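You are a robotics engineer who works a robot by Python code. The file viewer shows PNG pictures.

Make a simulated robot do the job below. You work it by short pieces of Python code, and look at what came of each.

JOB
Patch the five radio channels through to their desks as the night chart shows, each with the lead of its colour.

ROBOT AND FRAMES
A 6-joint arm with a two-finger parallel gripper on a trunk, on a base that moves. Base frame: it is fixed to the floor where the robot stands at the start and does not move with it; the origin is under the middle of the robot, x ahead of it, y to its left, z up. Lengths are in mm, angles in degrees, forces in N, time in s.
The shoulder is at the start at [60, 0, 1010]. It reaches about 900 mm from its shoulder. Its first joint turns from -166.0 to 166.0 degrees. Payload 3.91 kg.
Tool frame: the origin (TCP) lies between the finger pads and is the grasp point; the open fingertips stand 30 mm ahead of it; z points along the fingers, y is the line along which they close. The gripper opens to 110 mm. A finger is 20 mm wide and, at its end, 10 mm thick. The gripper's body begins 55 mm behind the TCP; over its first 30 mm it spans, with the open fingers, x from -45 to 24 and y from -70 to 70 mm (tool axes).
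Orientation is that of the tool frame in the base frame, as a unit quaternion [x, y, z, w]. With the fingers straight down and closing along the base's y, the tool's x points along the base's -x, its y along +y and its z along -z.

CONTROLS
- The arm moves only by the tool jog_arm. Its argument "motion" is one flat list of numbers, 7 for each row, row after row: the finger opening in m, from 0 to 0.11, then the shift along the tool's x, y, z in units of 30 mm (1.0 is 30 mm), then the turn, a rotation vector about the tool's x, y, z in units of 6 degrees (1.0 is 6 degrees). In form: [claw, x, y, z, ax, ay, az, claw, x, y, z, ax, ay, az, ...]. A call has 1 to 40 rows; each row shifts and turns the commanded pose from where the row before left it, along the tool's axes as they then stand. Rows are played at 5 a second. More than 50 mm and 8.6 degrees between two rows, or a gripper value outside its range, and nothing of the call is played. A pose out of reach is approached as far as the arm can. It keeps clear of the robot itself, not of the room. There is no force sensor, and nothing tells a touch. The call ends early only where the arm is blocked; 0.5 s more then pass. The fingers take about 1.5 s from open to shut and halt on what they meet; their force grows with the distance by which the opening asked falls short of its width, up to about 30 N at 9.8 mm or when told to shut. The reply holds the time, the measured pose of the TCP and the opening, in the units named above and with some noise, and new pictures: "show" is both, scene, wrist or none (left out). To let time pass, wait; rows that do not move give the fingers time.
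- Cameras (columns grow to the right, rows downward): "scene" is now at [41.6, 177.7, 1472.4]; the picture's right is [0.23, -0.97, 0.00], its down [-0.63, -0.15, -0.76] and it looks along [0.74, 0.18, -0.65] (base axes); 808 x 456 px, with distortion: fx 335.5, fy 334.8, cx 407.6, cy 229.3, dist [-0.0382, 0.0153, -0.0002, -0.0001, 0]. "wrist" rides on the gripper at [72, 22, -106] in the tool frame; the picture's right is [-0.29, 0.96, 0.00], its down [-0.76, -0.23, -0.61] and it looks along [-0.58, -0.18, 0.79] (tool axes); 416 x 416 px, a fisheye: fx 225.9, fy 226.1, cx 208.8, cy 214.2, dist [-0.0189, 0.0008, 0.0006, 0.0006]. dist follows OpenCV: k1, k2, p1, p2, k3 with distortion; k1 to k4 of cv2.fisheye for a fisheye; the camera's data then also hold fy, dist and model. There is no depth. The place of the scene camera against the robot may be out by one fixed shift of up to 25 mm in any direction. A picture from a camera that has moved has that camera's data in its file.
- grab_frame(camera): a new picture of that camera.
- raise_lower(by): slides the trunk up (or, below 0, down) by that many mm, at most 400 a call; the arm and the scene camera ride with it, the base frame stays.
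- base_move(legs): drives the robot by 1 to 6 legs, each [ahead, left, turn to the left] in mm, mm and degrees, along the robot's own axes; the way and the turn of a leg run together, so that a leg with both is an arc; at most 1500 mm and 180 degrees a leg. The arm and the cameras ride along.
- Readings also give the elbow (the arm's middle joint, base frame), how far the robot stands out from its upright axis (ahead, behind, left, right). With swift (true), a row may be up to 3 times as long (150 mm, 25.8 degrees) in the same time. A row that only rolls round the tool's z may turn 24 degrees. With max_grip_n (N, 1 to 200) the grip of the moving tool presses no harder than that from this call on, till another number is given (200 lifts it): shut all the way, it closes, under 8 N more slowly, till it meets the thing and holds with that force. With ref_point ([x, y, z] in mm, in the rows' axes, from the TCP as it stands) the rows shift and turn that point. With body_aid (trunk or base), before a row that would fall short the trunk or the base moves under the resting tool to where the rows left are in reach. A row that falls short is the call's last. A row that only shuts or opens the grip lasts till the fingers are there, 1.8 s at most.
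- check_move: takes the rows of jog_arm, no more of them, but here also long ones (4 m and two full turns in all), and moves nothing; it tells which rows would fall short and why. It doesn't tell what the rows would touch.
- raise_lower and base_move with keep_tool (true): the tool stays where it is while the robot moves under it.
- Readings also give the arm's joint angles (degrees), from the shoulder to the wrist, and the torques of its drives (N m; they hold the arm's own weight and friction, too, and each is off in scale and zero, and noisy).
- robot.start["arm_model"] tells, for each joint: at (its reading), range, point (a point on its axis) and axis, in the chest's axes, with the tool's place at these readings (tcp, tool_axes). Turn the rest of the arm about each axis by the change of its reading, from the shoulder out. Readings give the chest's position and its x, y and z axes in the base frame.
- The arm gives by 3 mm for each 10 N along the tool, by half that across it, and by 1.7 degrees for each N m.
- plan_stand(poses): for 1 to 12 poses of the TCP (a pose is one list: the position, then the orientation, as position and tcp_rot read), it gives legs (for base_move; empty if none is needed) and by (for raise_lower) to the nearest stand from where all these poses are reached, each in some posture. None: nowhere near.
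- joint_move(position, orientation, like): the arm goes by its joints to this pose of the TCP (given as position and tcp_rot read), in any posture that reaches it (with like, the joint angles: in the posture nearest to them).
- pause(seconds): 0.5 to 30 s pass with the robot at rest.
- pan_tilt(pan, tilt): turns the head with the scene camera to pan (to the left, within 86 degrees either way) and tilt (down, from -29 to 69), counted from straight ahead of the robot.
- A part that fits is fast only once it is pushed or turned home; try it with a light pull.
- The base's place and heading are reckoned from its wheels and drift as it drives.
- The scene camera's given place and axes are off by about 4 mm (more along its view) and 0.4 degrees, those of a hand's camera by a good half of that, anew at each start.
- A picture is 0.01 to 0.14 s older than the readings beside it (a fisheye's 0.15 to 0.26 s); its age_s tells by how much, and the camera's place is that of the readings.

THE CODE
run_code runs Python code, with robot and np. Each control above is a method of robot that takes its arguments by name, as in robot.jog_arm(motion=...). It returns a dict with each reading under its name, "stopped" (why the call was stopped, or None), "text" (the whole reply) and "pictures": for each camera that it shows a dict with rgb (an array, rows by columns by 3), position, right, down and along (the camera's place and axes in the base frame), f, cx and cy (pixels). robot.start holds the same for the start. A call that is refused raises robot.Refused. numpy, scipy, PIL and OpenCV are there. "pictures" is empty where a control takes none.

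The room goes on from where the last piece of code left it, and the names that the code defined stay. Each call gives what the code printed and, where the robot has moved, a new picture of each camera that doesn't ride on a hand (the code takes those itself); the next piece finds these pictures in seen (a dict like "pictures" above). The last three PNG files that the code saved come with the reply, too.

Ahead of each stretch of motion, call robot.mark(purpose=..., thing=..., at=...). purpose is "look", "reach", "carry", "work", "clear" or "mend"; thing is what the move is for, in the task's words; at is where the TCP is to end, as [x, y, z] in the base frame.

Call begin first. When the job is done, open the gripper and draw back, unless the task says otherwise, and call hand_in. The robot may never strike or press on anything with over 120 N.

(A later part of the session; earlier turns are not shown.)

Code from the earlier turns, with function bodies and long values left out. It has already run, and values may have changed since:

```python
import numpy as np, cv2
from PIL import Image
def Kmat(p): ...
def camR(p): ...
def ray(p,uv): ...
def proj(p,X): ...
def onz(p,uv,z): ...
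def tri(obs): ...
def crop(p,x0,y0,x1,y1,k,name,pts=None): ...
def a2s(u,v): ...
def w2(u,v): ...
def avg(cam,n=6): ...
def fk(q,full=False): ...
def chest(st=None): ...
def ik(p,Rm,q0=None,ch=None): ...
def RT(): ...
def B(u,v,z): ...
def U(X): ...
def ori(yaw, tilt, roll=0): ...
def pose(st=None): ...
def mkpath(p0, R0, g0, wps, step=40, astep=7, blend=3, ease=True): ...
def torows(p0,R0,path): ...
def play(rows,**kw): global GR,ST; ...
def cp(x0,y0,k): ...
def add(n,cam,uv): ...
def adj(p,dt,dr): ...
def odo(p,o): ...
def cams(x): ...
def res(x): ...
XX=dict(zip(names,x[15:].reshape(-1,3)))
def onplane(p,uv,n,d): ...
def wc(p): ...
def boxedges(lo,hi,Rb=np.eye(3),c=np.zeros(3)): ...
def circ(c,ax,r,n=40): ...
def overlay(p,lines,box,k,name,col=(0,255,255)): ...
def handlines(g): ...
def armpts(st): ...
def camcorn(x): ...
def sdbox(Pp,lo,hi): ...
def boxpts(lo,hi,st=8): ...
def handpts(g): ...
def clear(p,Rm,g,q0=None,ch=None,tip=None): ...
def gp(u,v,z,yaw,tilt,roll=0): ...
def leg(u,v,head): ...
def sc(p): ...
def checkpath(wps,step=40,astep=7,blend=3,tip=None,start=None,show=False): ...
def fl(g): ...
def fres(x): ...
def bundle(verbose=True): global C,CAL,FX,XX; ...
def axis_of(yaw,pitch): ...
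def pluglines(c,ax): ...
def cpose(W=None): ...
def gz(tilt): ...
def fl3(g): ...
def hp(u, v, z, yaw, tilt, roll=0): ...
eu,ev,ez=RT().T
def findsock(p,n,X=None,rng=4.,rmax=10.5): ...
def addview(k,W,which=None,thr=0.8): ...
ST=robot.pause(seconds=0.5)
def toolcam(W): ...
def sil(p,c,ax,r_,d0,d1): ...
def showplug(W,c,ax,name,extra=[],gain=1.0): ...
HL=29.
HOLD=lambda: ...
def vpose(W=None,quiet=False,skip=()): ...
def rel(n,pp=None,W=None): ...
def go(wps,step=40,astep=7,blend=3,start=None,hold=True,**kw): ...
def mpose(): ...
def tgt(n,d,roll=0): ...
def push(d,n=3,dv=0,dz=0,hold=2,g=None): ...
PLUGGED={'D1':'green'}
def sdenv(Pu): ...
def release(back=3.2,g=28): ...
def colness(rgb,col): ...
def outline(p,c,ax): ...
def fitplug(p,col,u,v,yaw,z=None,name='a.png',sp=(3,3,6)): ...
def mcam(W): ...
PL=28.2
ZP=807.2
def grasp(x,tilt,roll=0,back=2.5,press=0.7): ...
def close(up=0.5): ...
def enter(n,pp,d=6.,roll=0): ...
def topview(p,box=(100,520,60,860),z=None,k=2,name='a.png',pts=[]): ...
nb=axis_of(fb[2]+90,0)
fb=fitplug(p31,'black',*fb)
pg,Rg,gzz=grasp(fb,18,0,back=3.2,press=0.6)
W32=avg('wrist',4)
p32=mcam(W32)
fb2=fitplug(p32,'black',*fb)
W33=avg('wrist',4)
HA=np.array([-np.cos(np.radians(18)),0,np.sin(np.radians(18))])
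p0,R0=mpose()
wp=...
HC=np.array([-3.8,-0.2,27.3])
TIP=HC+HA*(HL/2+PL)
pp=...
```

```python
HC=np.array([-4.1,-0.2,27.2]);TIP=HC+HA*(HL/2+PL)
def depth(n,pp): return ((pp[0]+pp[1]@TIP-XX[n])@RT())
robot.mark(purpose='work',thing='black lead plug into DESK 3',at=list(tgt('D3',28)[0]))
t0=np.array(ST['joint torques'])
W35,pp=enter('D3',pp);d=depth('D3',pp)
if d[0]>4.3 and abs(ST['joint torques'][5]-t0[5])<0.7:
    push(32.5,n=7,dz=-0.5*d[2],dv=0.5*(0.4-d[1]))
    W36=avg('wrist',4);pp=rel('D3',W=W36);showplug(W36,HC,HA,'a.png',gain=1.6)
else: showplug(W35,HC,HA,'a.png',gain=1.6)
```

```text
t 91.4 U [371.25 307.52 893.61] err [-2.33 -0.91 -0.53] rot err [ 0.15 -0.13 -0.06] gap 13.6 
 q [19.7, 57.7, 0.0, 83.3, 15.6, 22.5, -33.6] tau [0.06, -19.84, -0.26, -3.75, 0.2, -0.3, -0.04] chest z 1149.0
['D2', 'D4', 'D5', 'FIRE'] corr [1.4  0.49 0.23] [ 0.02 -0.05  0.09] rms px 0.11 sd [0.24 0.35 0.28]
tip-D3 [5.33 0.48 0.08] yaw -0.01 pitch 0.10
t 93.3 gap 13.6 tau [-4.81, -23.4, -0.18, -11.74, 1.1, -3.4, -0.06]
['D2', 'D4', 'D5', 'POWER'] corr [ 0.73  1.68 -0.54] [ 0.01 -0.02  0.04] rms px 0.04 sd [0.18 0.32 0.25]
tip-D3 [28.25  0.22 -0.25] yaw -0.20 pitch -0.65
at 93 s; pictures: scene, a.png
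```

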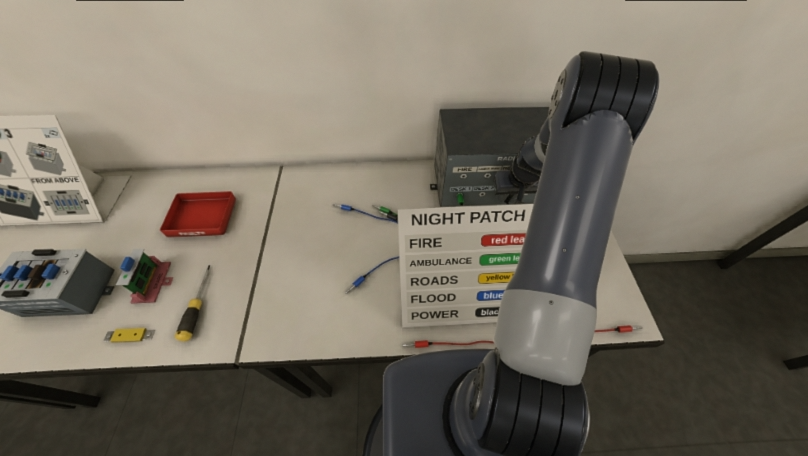

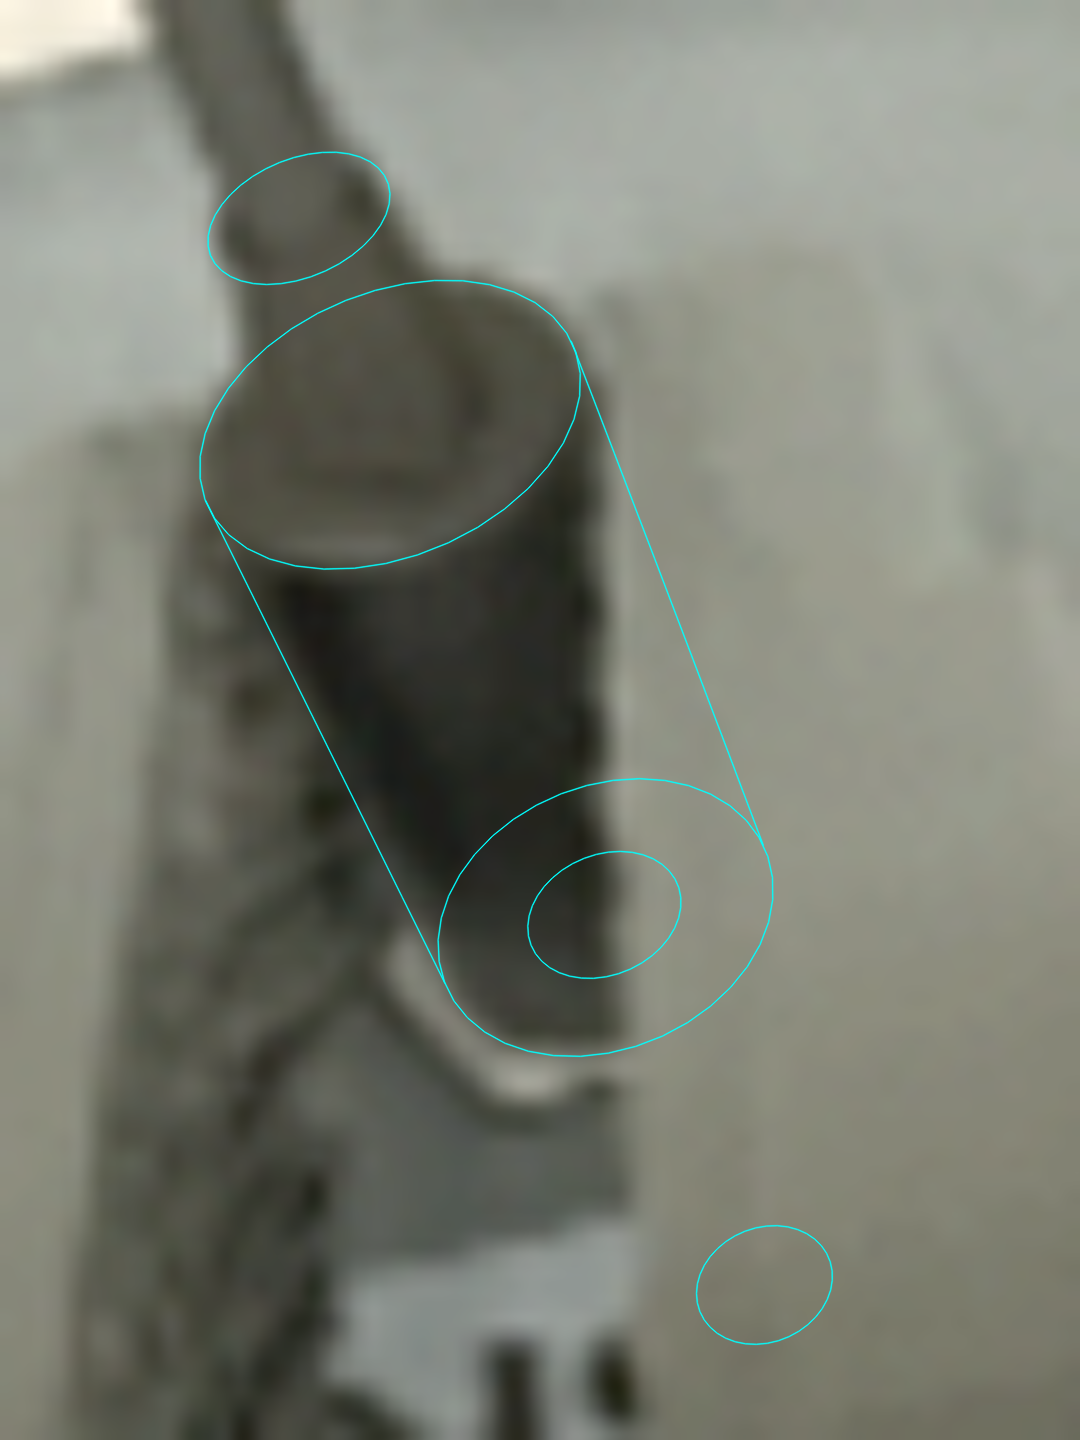

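```python
push(-12.8,n=3)
W37=avg('wrist',4);pp=rel('D3',W=W37)
fyl=[314,557,91]
for tl in(6,9,12):
    pg,Rg,gzz=grasp(fyl,tl,0,back=0,press=0.6);print(tl,gzz,clear(pg,Rg,20)[2][:3])
GZ=24.6
for tl in(6,9,12):
    print(tl,clear(*gp(372,308,944.2,0,tl),15)[2][:2],clear(*gp(408,308,944.2,0,tl),15)[2][:2])
p0,R0=pp
wp=[(p0-R0[:,2]*28,R0,28,16),(*gp(368,345,915,12,13),26,24),(*gp(345,460,912,55,10),24),(*gp(318,565,872,90,9),22,24)]
GR=28;checkpath(wp,step=30);GR=0
```

```text
t 94.4 gap 13.6 tau [0.13, -20.27, -0.34, -1.55, 0.1, 1.0, -0.11]
['D2', 'D4', 'D5', 'POWER'] corr [-0.38  2.16  0.57] [-0.02 -0.03 -0.01] rms px 0.04 sd [0.18 0.33 0.26]
tip-D3 [28.17  0.2  -0.06] yaw -0.20 pitch 0.26
6 24.0124843957122 [(21.7, 'fore/chart'), (24.5, 'body/gus'), (32.8, 'fore/gus')]
9 24.49658852272936 [(21.5, 'fore/chart'), (24.3, 'body/gus'), (34.1, 'fore/gus')]
12 24.969181452644982 [(21.0, 'fore/chart'), (24.2, 'body/gus'), (36.5, 'fore/gus')]
6 [(20.1, 'body/bay'), (31.5, 'cam/chart')] [(4.5, 'fing/bay'), (11.3, 'body/bay')]
9 [(23.0, 'cam/chart'), (24.8, 'body/bay')] [(4.3, 'fing/bay'), (12.9, 'body/bay')]
12 [(15.4, 'cam/chart'), (29.5, 'body/bay')] [(4.1, 'fing/bay'), (14.0, 'body/bay')]
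rows 18 clear [((4.2, 0), 'body/bay'), ((9.7, 0), 'fing/bay'), ((16.2, 7), 'cam/chart'), ((26.5, 0), 'neck/bay'), ((33.6, 10), 'fing/D1')]
qmin [ -8.  50.   0.  79.  12.  25. -94.] qmax [ 19.  60.   0.  88.  15.  38. -30.] dq [3. 2. 0. 1. 1. 2. 6.]
at 94 s; pictures: scene
```

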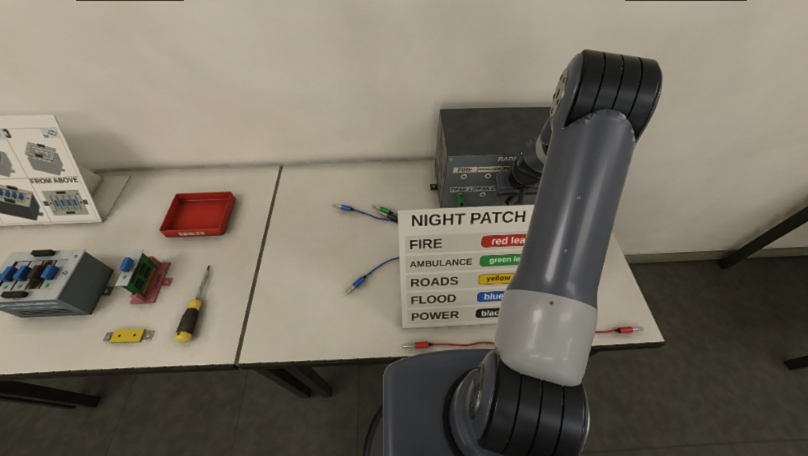

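```python
PLUGGED['D3']='black'
robot.mark(purpose='clear',thing='black lead plug in DESK 3',at=list(wp[0][0]))
release(back=2.5)
robot.mark(purpose='reach',thing='yellow lead, its free plug',at=list(grasp(fyl,9)[0]))
go(wp,step=30)
W38=avg('wrist',4);p38=mcam(W38);crop(W38,0,0,416,416,3,'w.png')
topview(p38,(250,440,480,700),z=805,k=6,name='b.png')
fyl=fitplug(p38,'yellow',*fyl)
```

```text
t 99.7 U [317.62 561.56 897.55] err [-0.38  0.41  1.25] rot err [ 0.01  0.23 -0.03] gap 22.7 
 q [-7.4, 55.0, 0.0, 86.8, 14.4, 37.8, -93.9] tau [0.54, -19.15, -0.04, -3.39, 0.12, -0.01, -0.02] chest z 1149.6
yellow fit [317.   553.23  98.44]
at 100 s; pictures: scene, w.png, b.png, a.png
```

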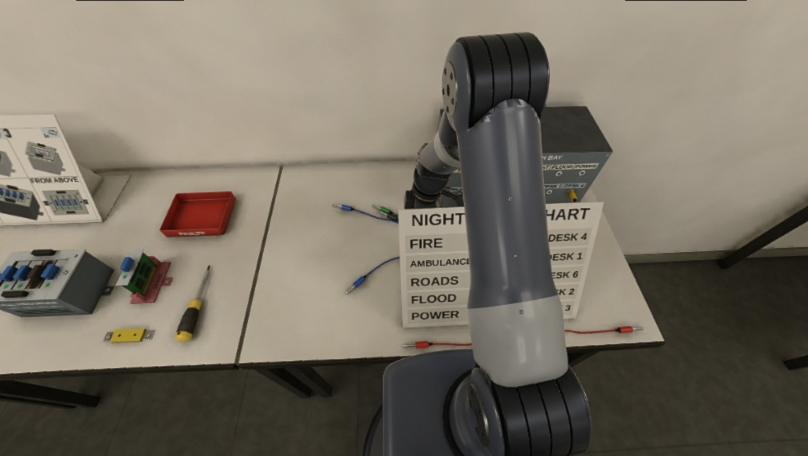

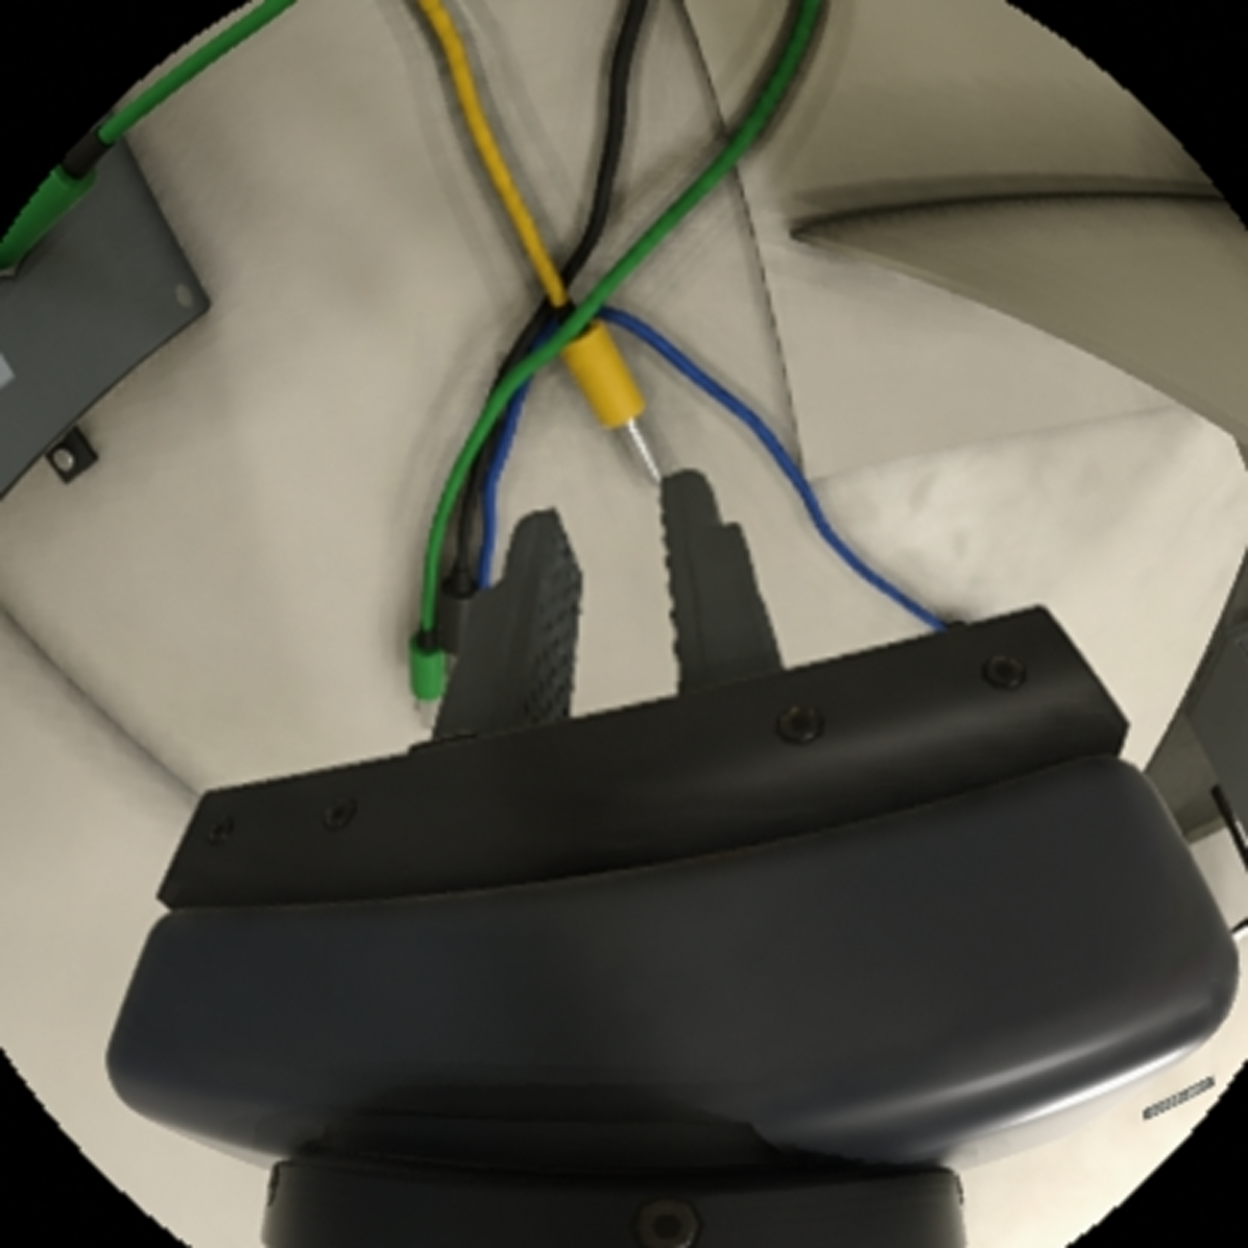

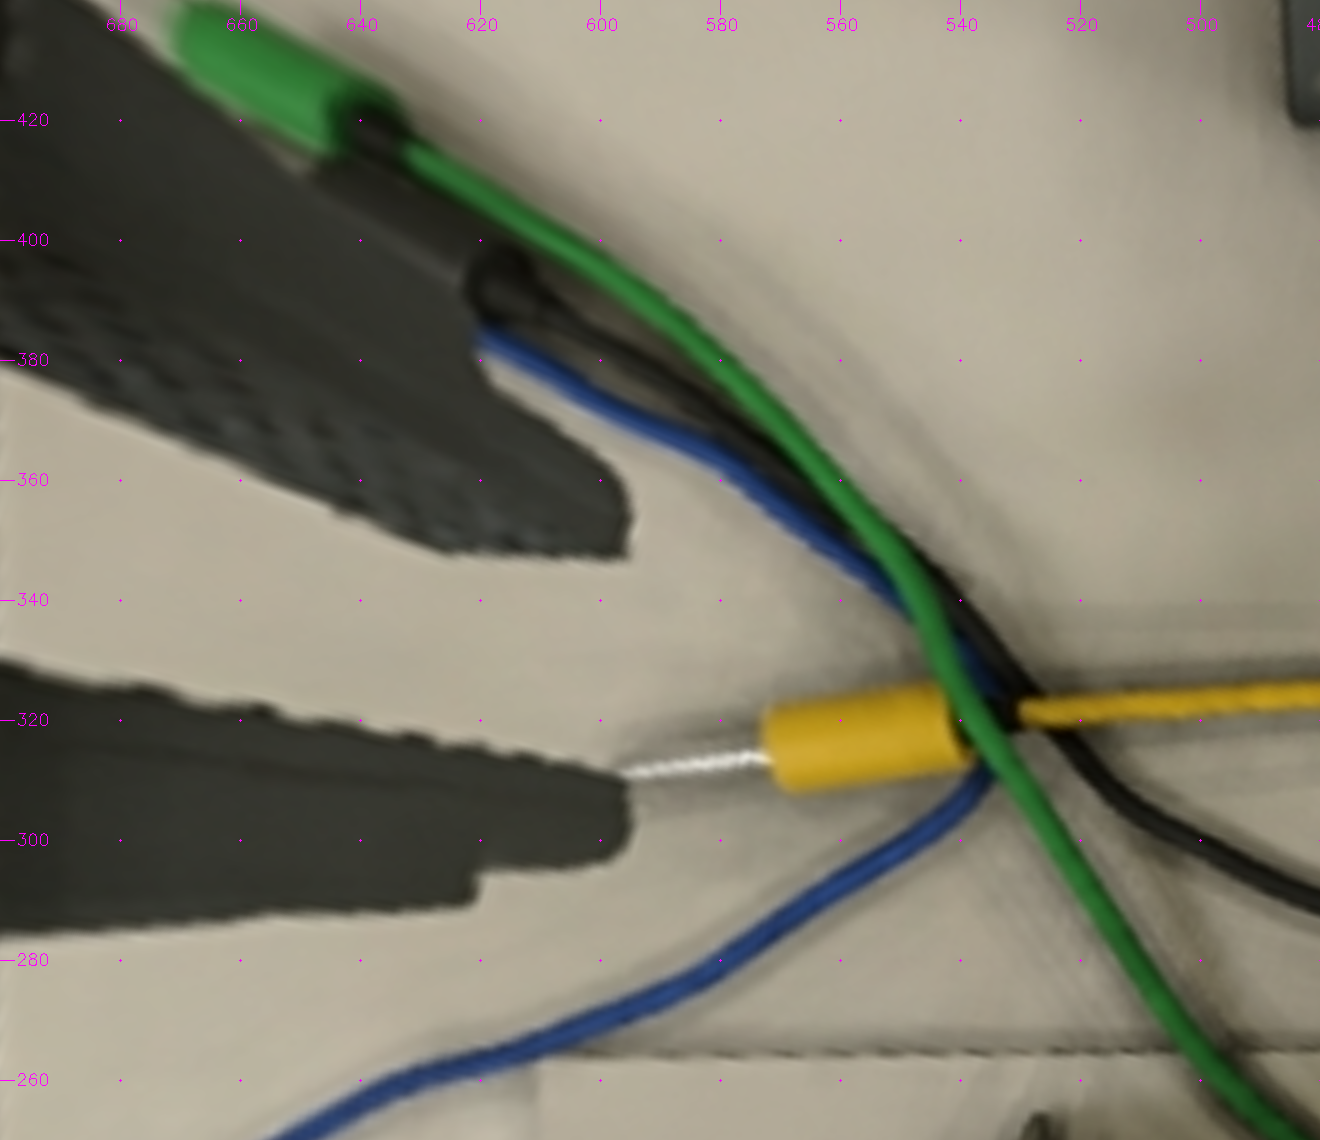

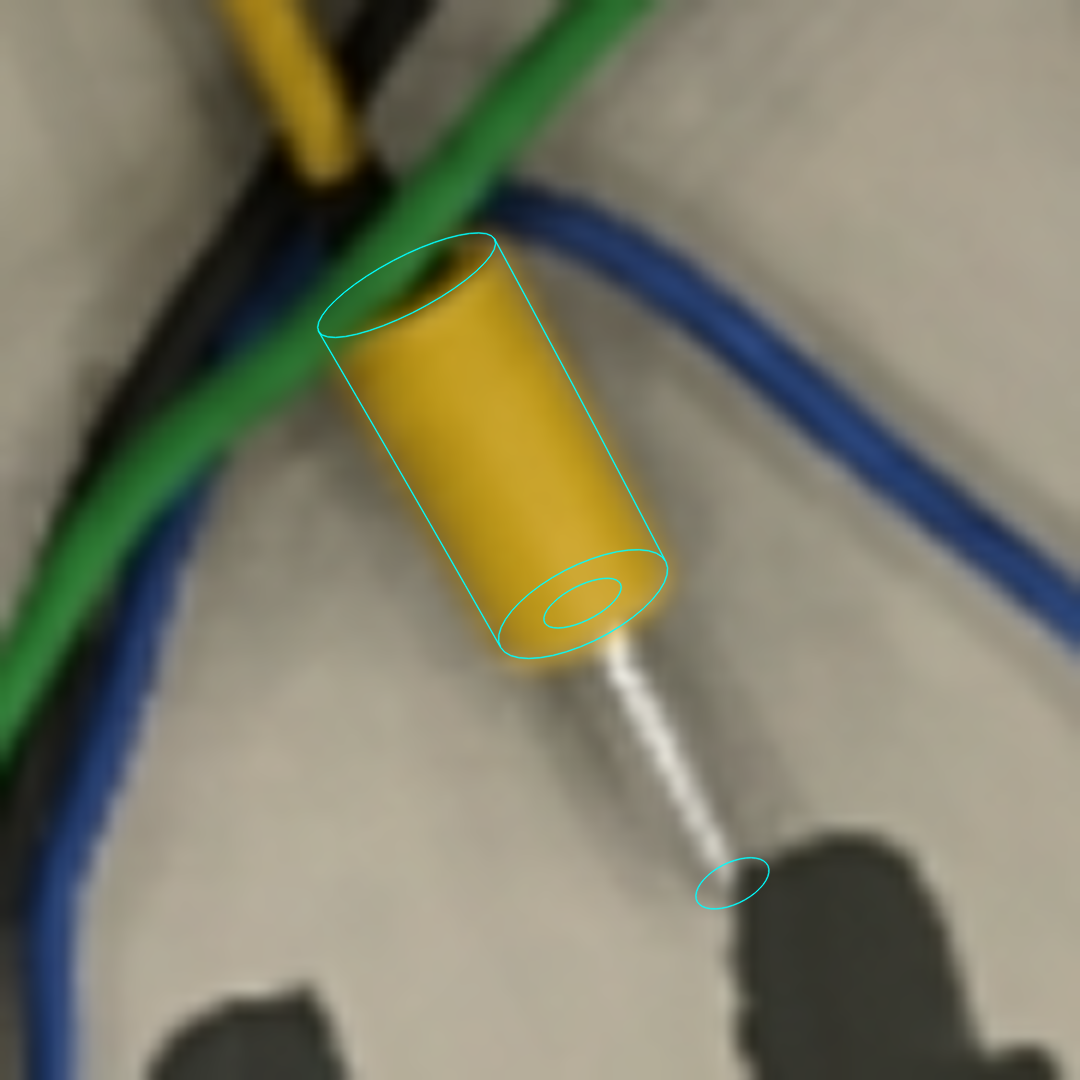

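```python
fyl=np.array([316.8,554.2,97.3]);ay=axis_of(fyl[2],0)
pg,Rg,gzz=grasp(fyl,9,0,back=0.3,press=0.6)
wp=[(pg+ay*17+ez*18,Rg,21,18),(pg+ay*16+ez*2,Rg,21,8),(pg+ez*1.6,Rg,21,6),(pg,Rg,21,3)]
checkpath(wp,blend=1)
go(wp,blend=1)
W39=avg('wrist',6);p39=mcam(W39);crop(W39,0,0,416,416,3,'w.png')
fy2=fitplug(p39,'yellow',*fyl)
p0,R0=mpose();print('handle in tool',R0.T@(B(fy2[0],fy2[1],ZP)-p0),R0.T@axis_of(fy2[2],0),gzz)
```

```text
rows 9 clear [((25.5, 5), 'fore/chart'), ((29.8, 5), 'body/gus'), ((34.9, 3), 'fore/gus'), ((43.0, 8), 'fing/gus'), ((49.9, 0), 'neck/chart')]
qmin [  -8.   55.    0.   83.   14.   33. -105.] qmax [ -6.  64.   0.  87.  17.  38. -94.] dq [1. 2. 0. 1. 1. 1. 3.]
t 102.0 U [315.72 550.72 835.  ] err [-1.61  0.62  4.21] rot err [-0.68 -0.5   0.12] gap 21.8 
 q [-5.8, 64.0, 0.0, 83.4, 17.0, 34.6, -105.5] tau [2.69, -14.52, 0.08, -1.51, -0.91, -0.45, -0.09] chest z 1148.8
yellow fit [319.51 547.17 102.27]
handle in tool [ 8.53 -3.64 26.72] [-0.98  0.09  0.17] 24.49658852272936
at 102 s; pictures: scene, w.png, a.png
```

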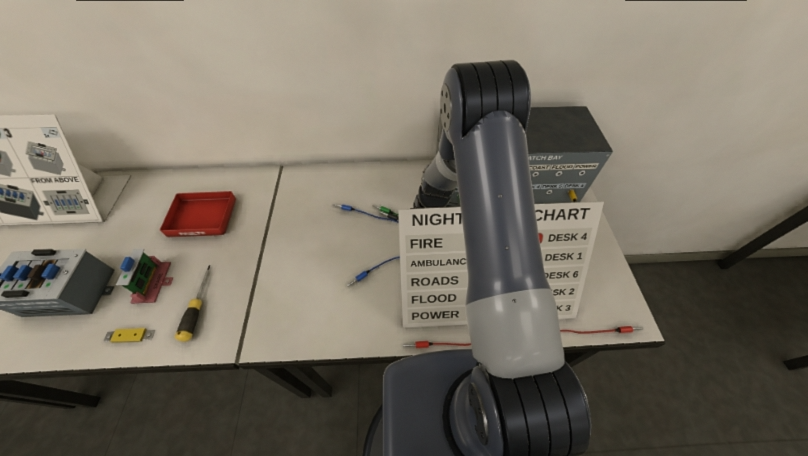

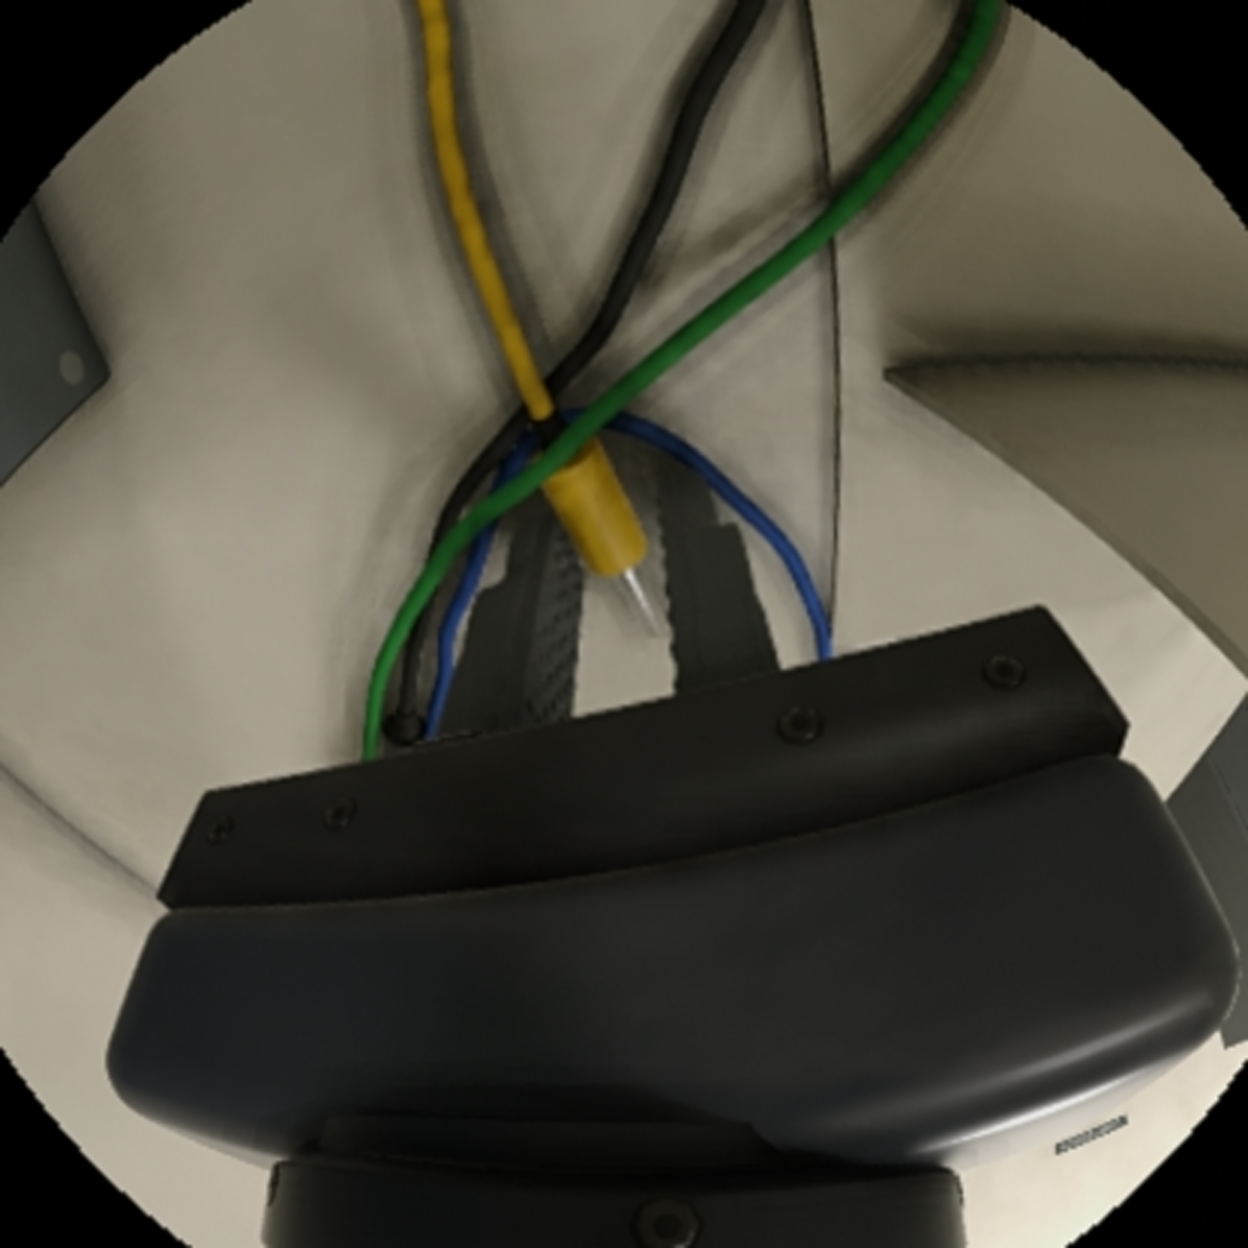

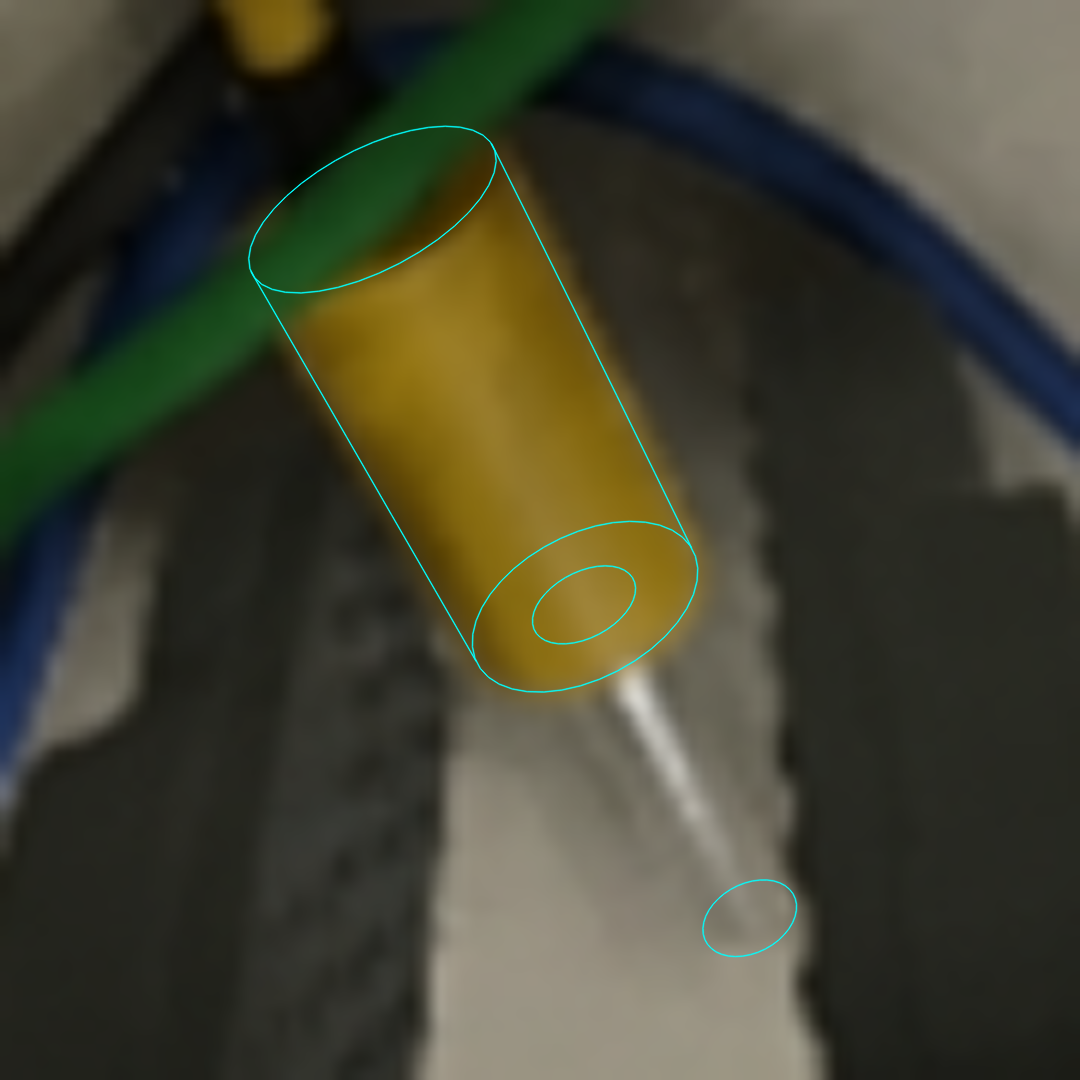

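```python
p0,R0=mpose()
def tv(p,box,z,k,name,polys=[]):
    topview(p,box,z,k,name);im=np.array(Image.open(name))
    for Pq in polys:
        q=U(Pq);cv2.polylines(im,[np.round(np.c_[(box[3]-q[:,1])*k,(box[1]-q[:,0])*k]).astype(np.int32)],True,(0,255,255),1)
    Image.fromarray(im).save(name)
def feet(p0,R0,g): return [np.array([[a,s*b,30] for a,b in((-10,g/2),(10,g/2),(10,g/2+10),(-10,g/2+10))])@R0.T+p0 for s in(1,-1)]
q=dict(p39);q['rgb']=np.clip(255*(W39['rgb']/255.)**0.6,0,255).astype(np.uint8)
tv(q,(275,365,505,605),803,12,'a.png',feet(p0,R0,21.8))
print([U(f) for f in feet(p0,R0,21.8)])
```

```text
[array([[302.69, 563.99, 807.2 ],
       [305.16, 544.41, 803.9 ],
       [295.24, 543.14, 804.02],
       [292.78, 562.72, 807.32]]), array([[324.32, 566.75, 806.94],
       [326.78, 547.18, 803.64],
       [336.7 , 548.45, 803.52],
       [334.23, 568.02, 806.82]])]
at 102 s; pictures: a.png
```

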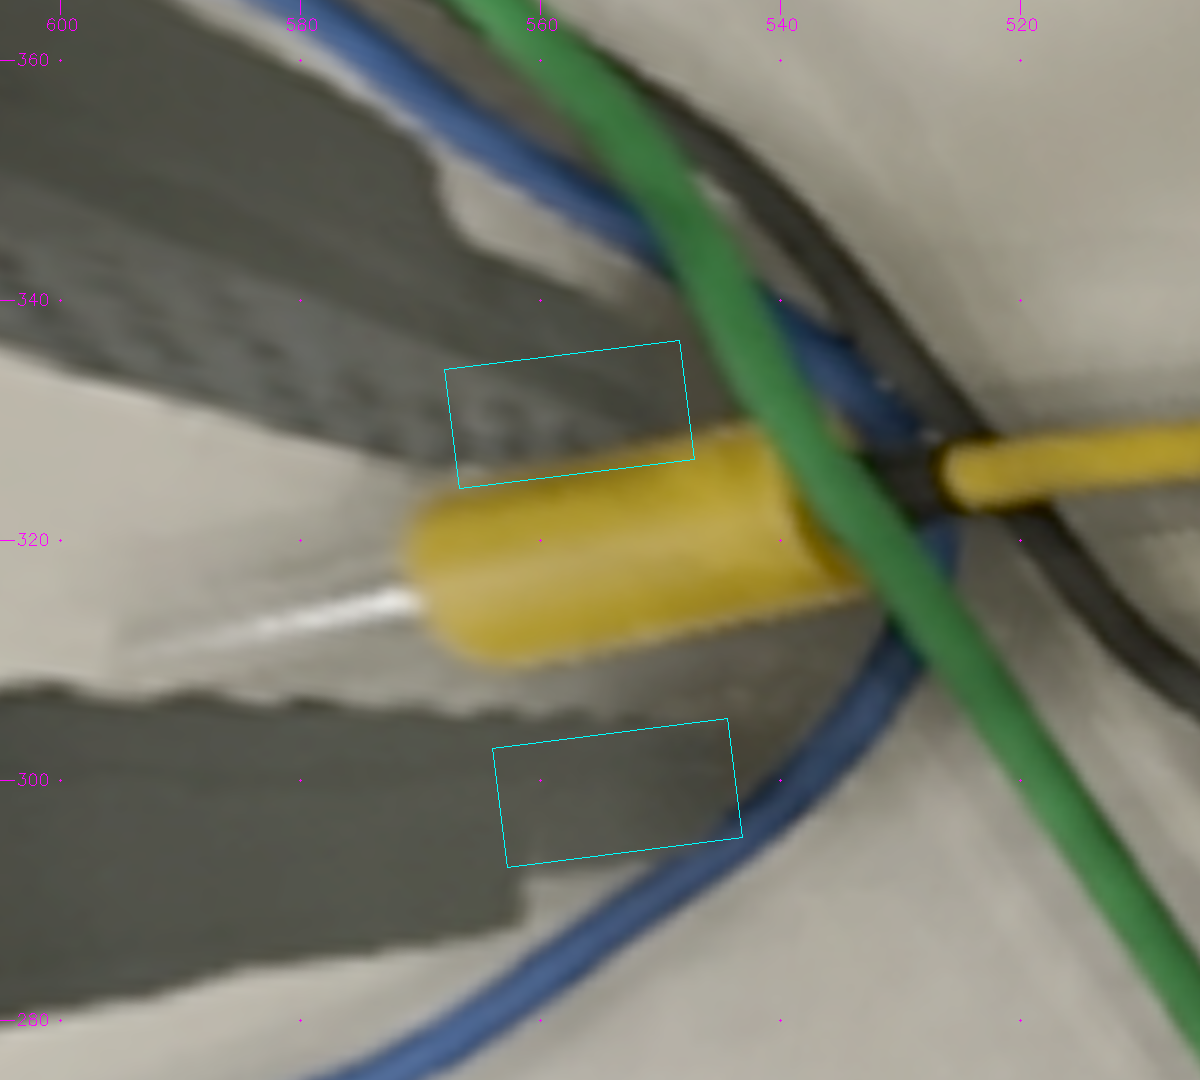

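```python
robot.mark(purpose='mend',thing='grasp of the yellow plug; a fingertip sat on the blue cord',at=list(pg))
st0=(pg,Rg)
fyl=np.array([319.5,547.4,101.]);ay=axis_of(fyl[2],0)
pn,Rn,gzz=grasp(fyl,9,0,back=-2.2,press=0.5)
wp=[(pg+ez*7.5+eu*0.5,Rg,21,4),(pn+ay*6+ez*6.5,Rn,17,4),(pn+ay*5+ez*0.3,Rn,17,4),(pn,Rn,17,3)]
go(wp,blend=1,start=st0)
W40=avg('wrist',6);p40=mcam(W40)
fy2=fitplug(p40,'yellow',*fyl)
p0,R0=mpose();print('handle in tool',R0.T@(B(fy2[0],fy2[1],ZP)-p0),R0.T@axis_of(fy2[2],0),gzz)
q=dict(p40);q['rgb']=np.clip(255*(W40['rgb']/255.)**0.6,0,255).astype(np.uint8)
tv(q,(275,365,505,605),803,12,'b.png',feet(p0,R0,ST['finger_gap']))
```

```text
t 103.9 U [318.76 545.93 834.79] err [-1.05  0.14  3.9 ] rot err [-0.53 -0.5   0.02] gap 17.3 
 q [-5.2, 64.3, 0.0, 82.7, 16.3, 35.6, -109.2] tau [2.17, -15.89, -0.09, -3.04, -0.69, -0.81, -0.14] chest z 1148.8
yellow fit [319.85 546.96 103.31]
handle in tool [ 3.76 -1.52 27.33] [-0.99  0.04  0.17] 24.49658852272936
at 104 s; pictures: scene, a.png, b.png
```

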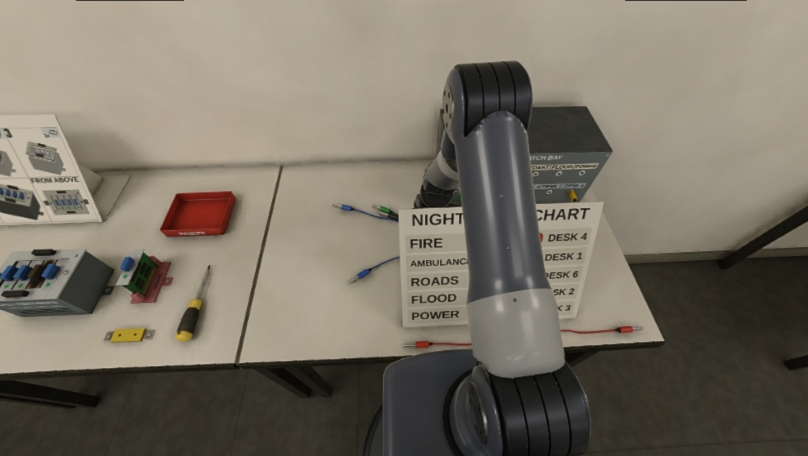

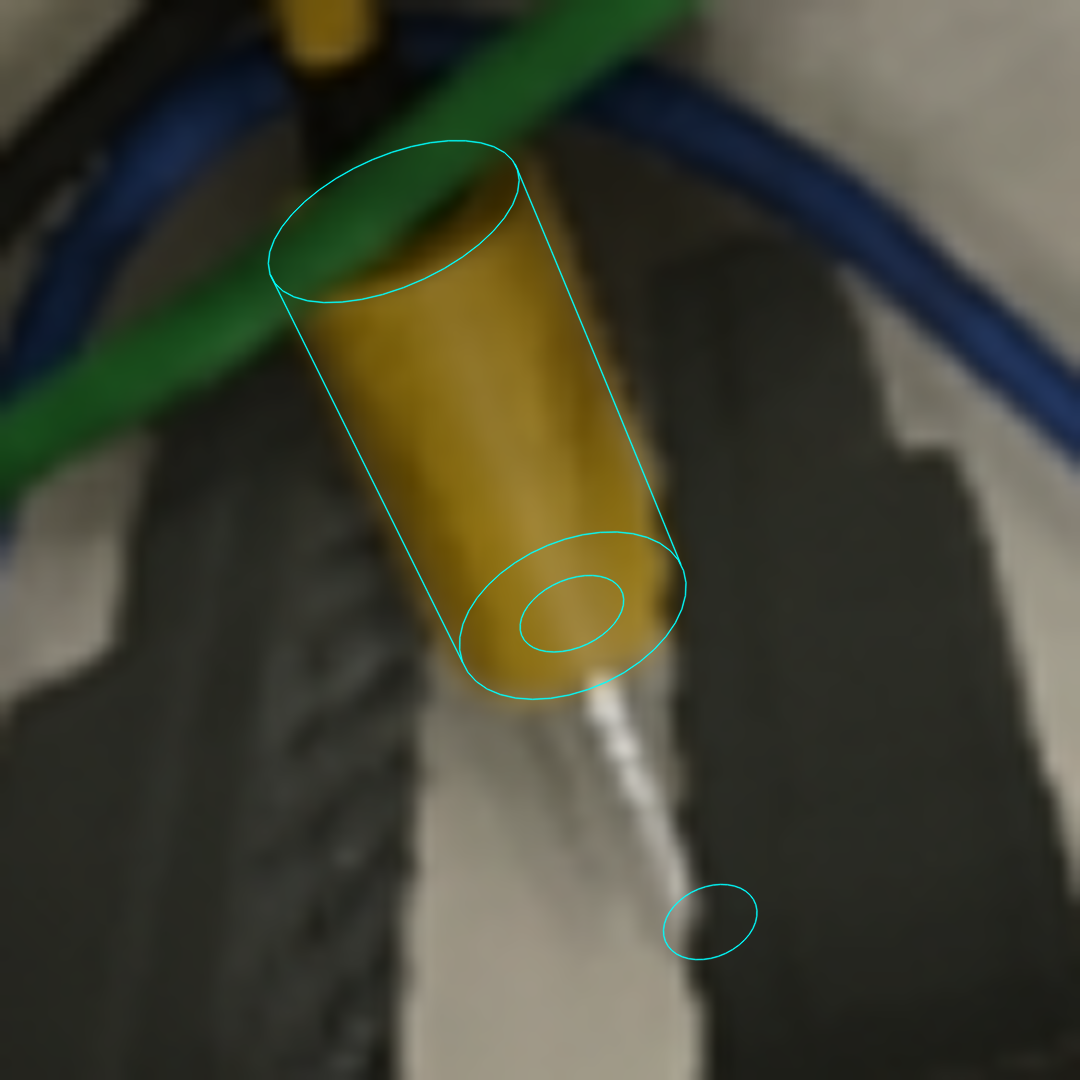

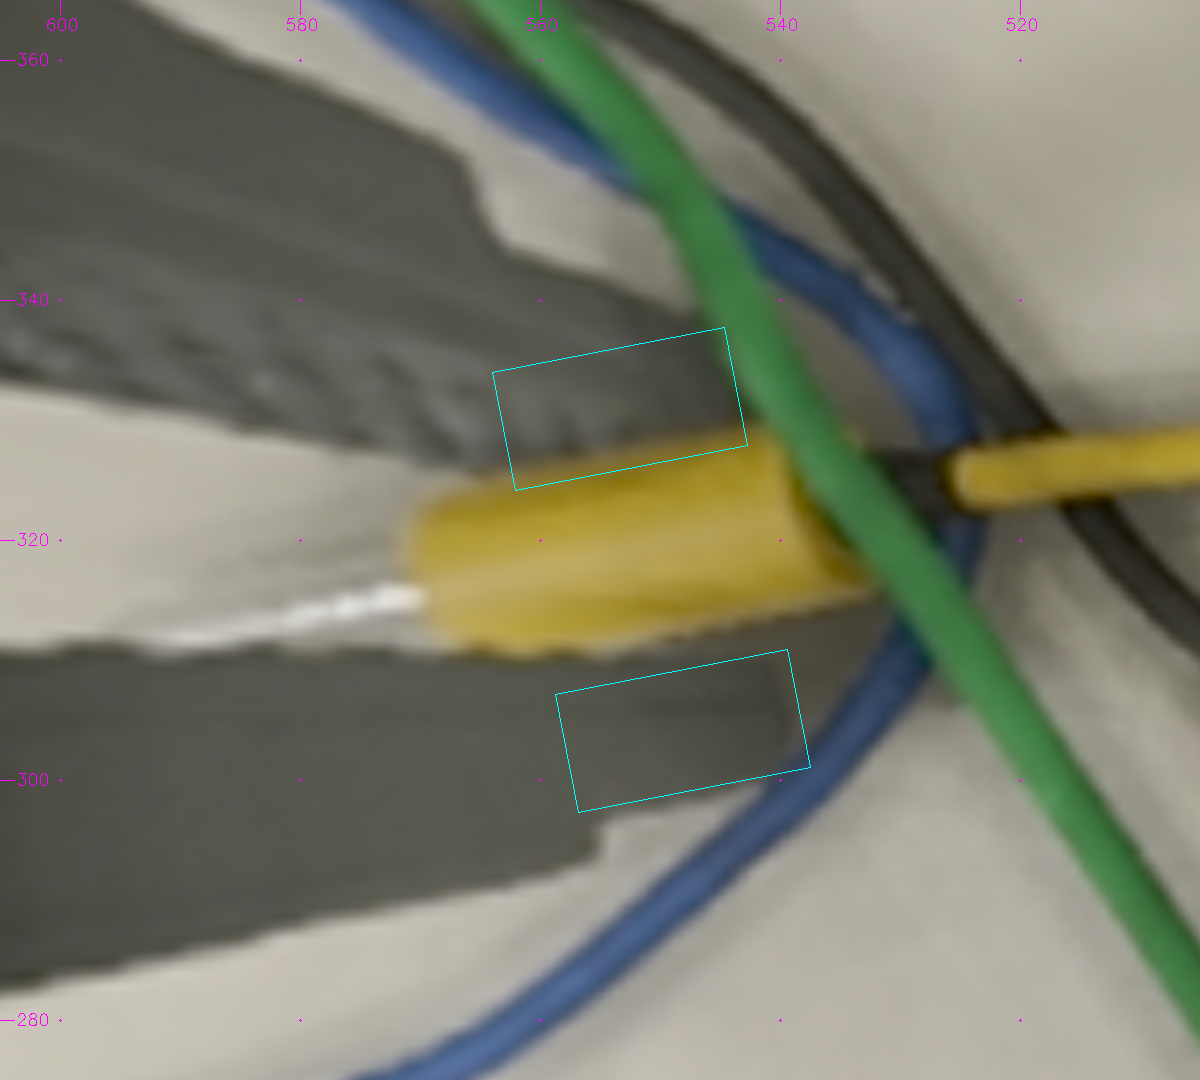

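```python
ay=axis_of(102,0)
wp=[(pn+ez*16,Rn,17,6),(pn+ez*16+ay*22,Rn,17,10)]
go(wp,blend=1,start=(pn,Rn));stc=wp[-1][:2]
W41=avg('wrist',6);p41=mcam(W41)
p0,R0=mpose()
fy2=fitplug(p41,'yellow',*fy2)
q=dict(p41);q['rgb']=np.clip(255*(W41['rgb']/255.)**0.6,0,255).astype(np.uint8)
tv(q,(275,365,505,605),803,12,'b.png',feet(p0,R0,ST['finger_gap']));crop(W41,0,0,416,416,3,'w.png')
```

```text
t 105.6 U [313.91 566.33 846.84] err [-1.33 -0.99 -0.05] rot err [-0.23 -0.26 -0.23] gap 17.0 
 q [-7.9, 62.3, 0.0, 84.1, 16.1, 35.4, -106.6] tau [0.63, -19.7, 0.05, -3.28, 0.24, 0.11, -0.07] chest z 1150.7
yellow fit [319.38 546.86 101.17]
at 106 s; pictures: scene, a.png, b.png, w.png
```

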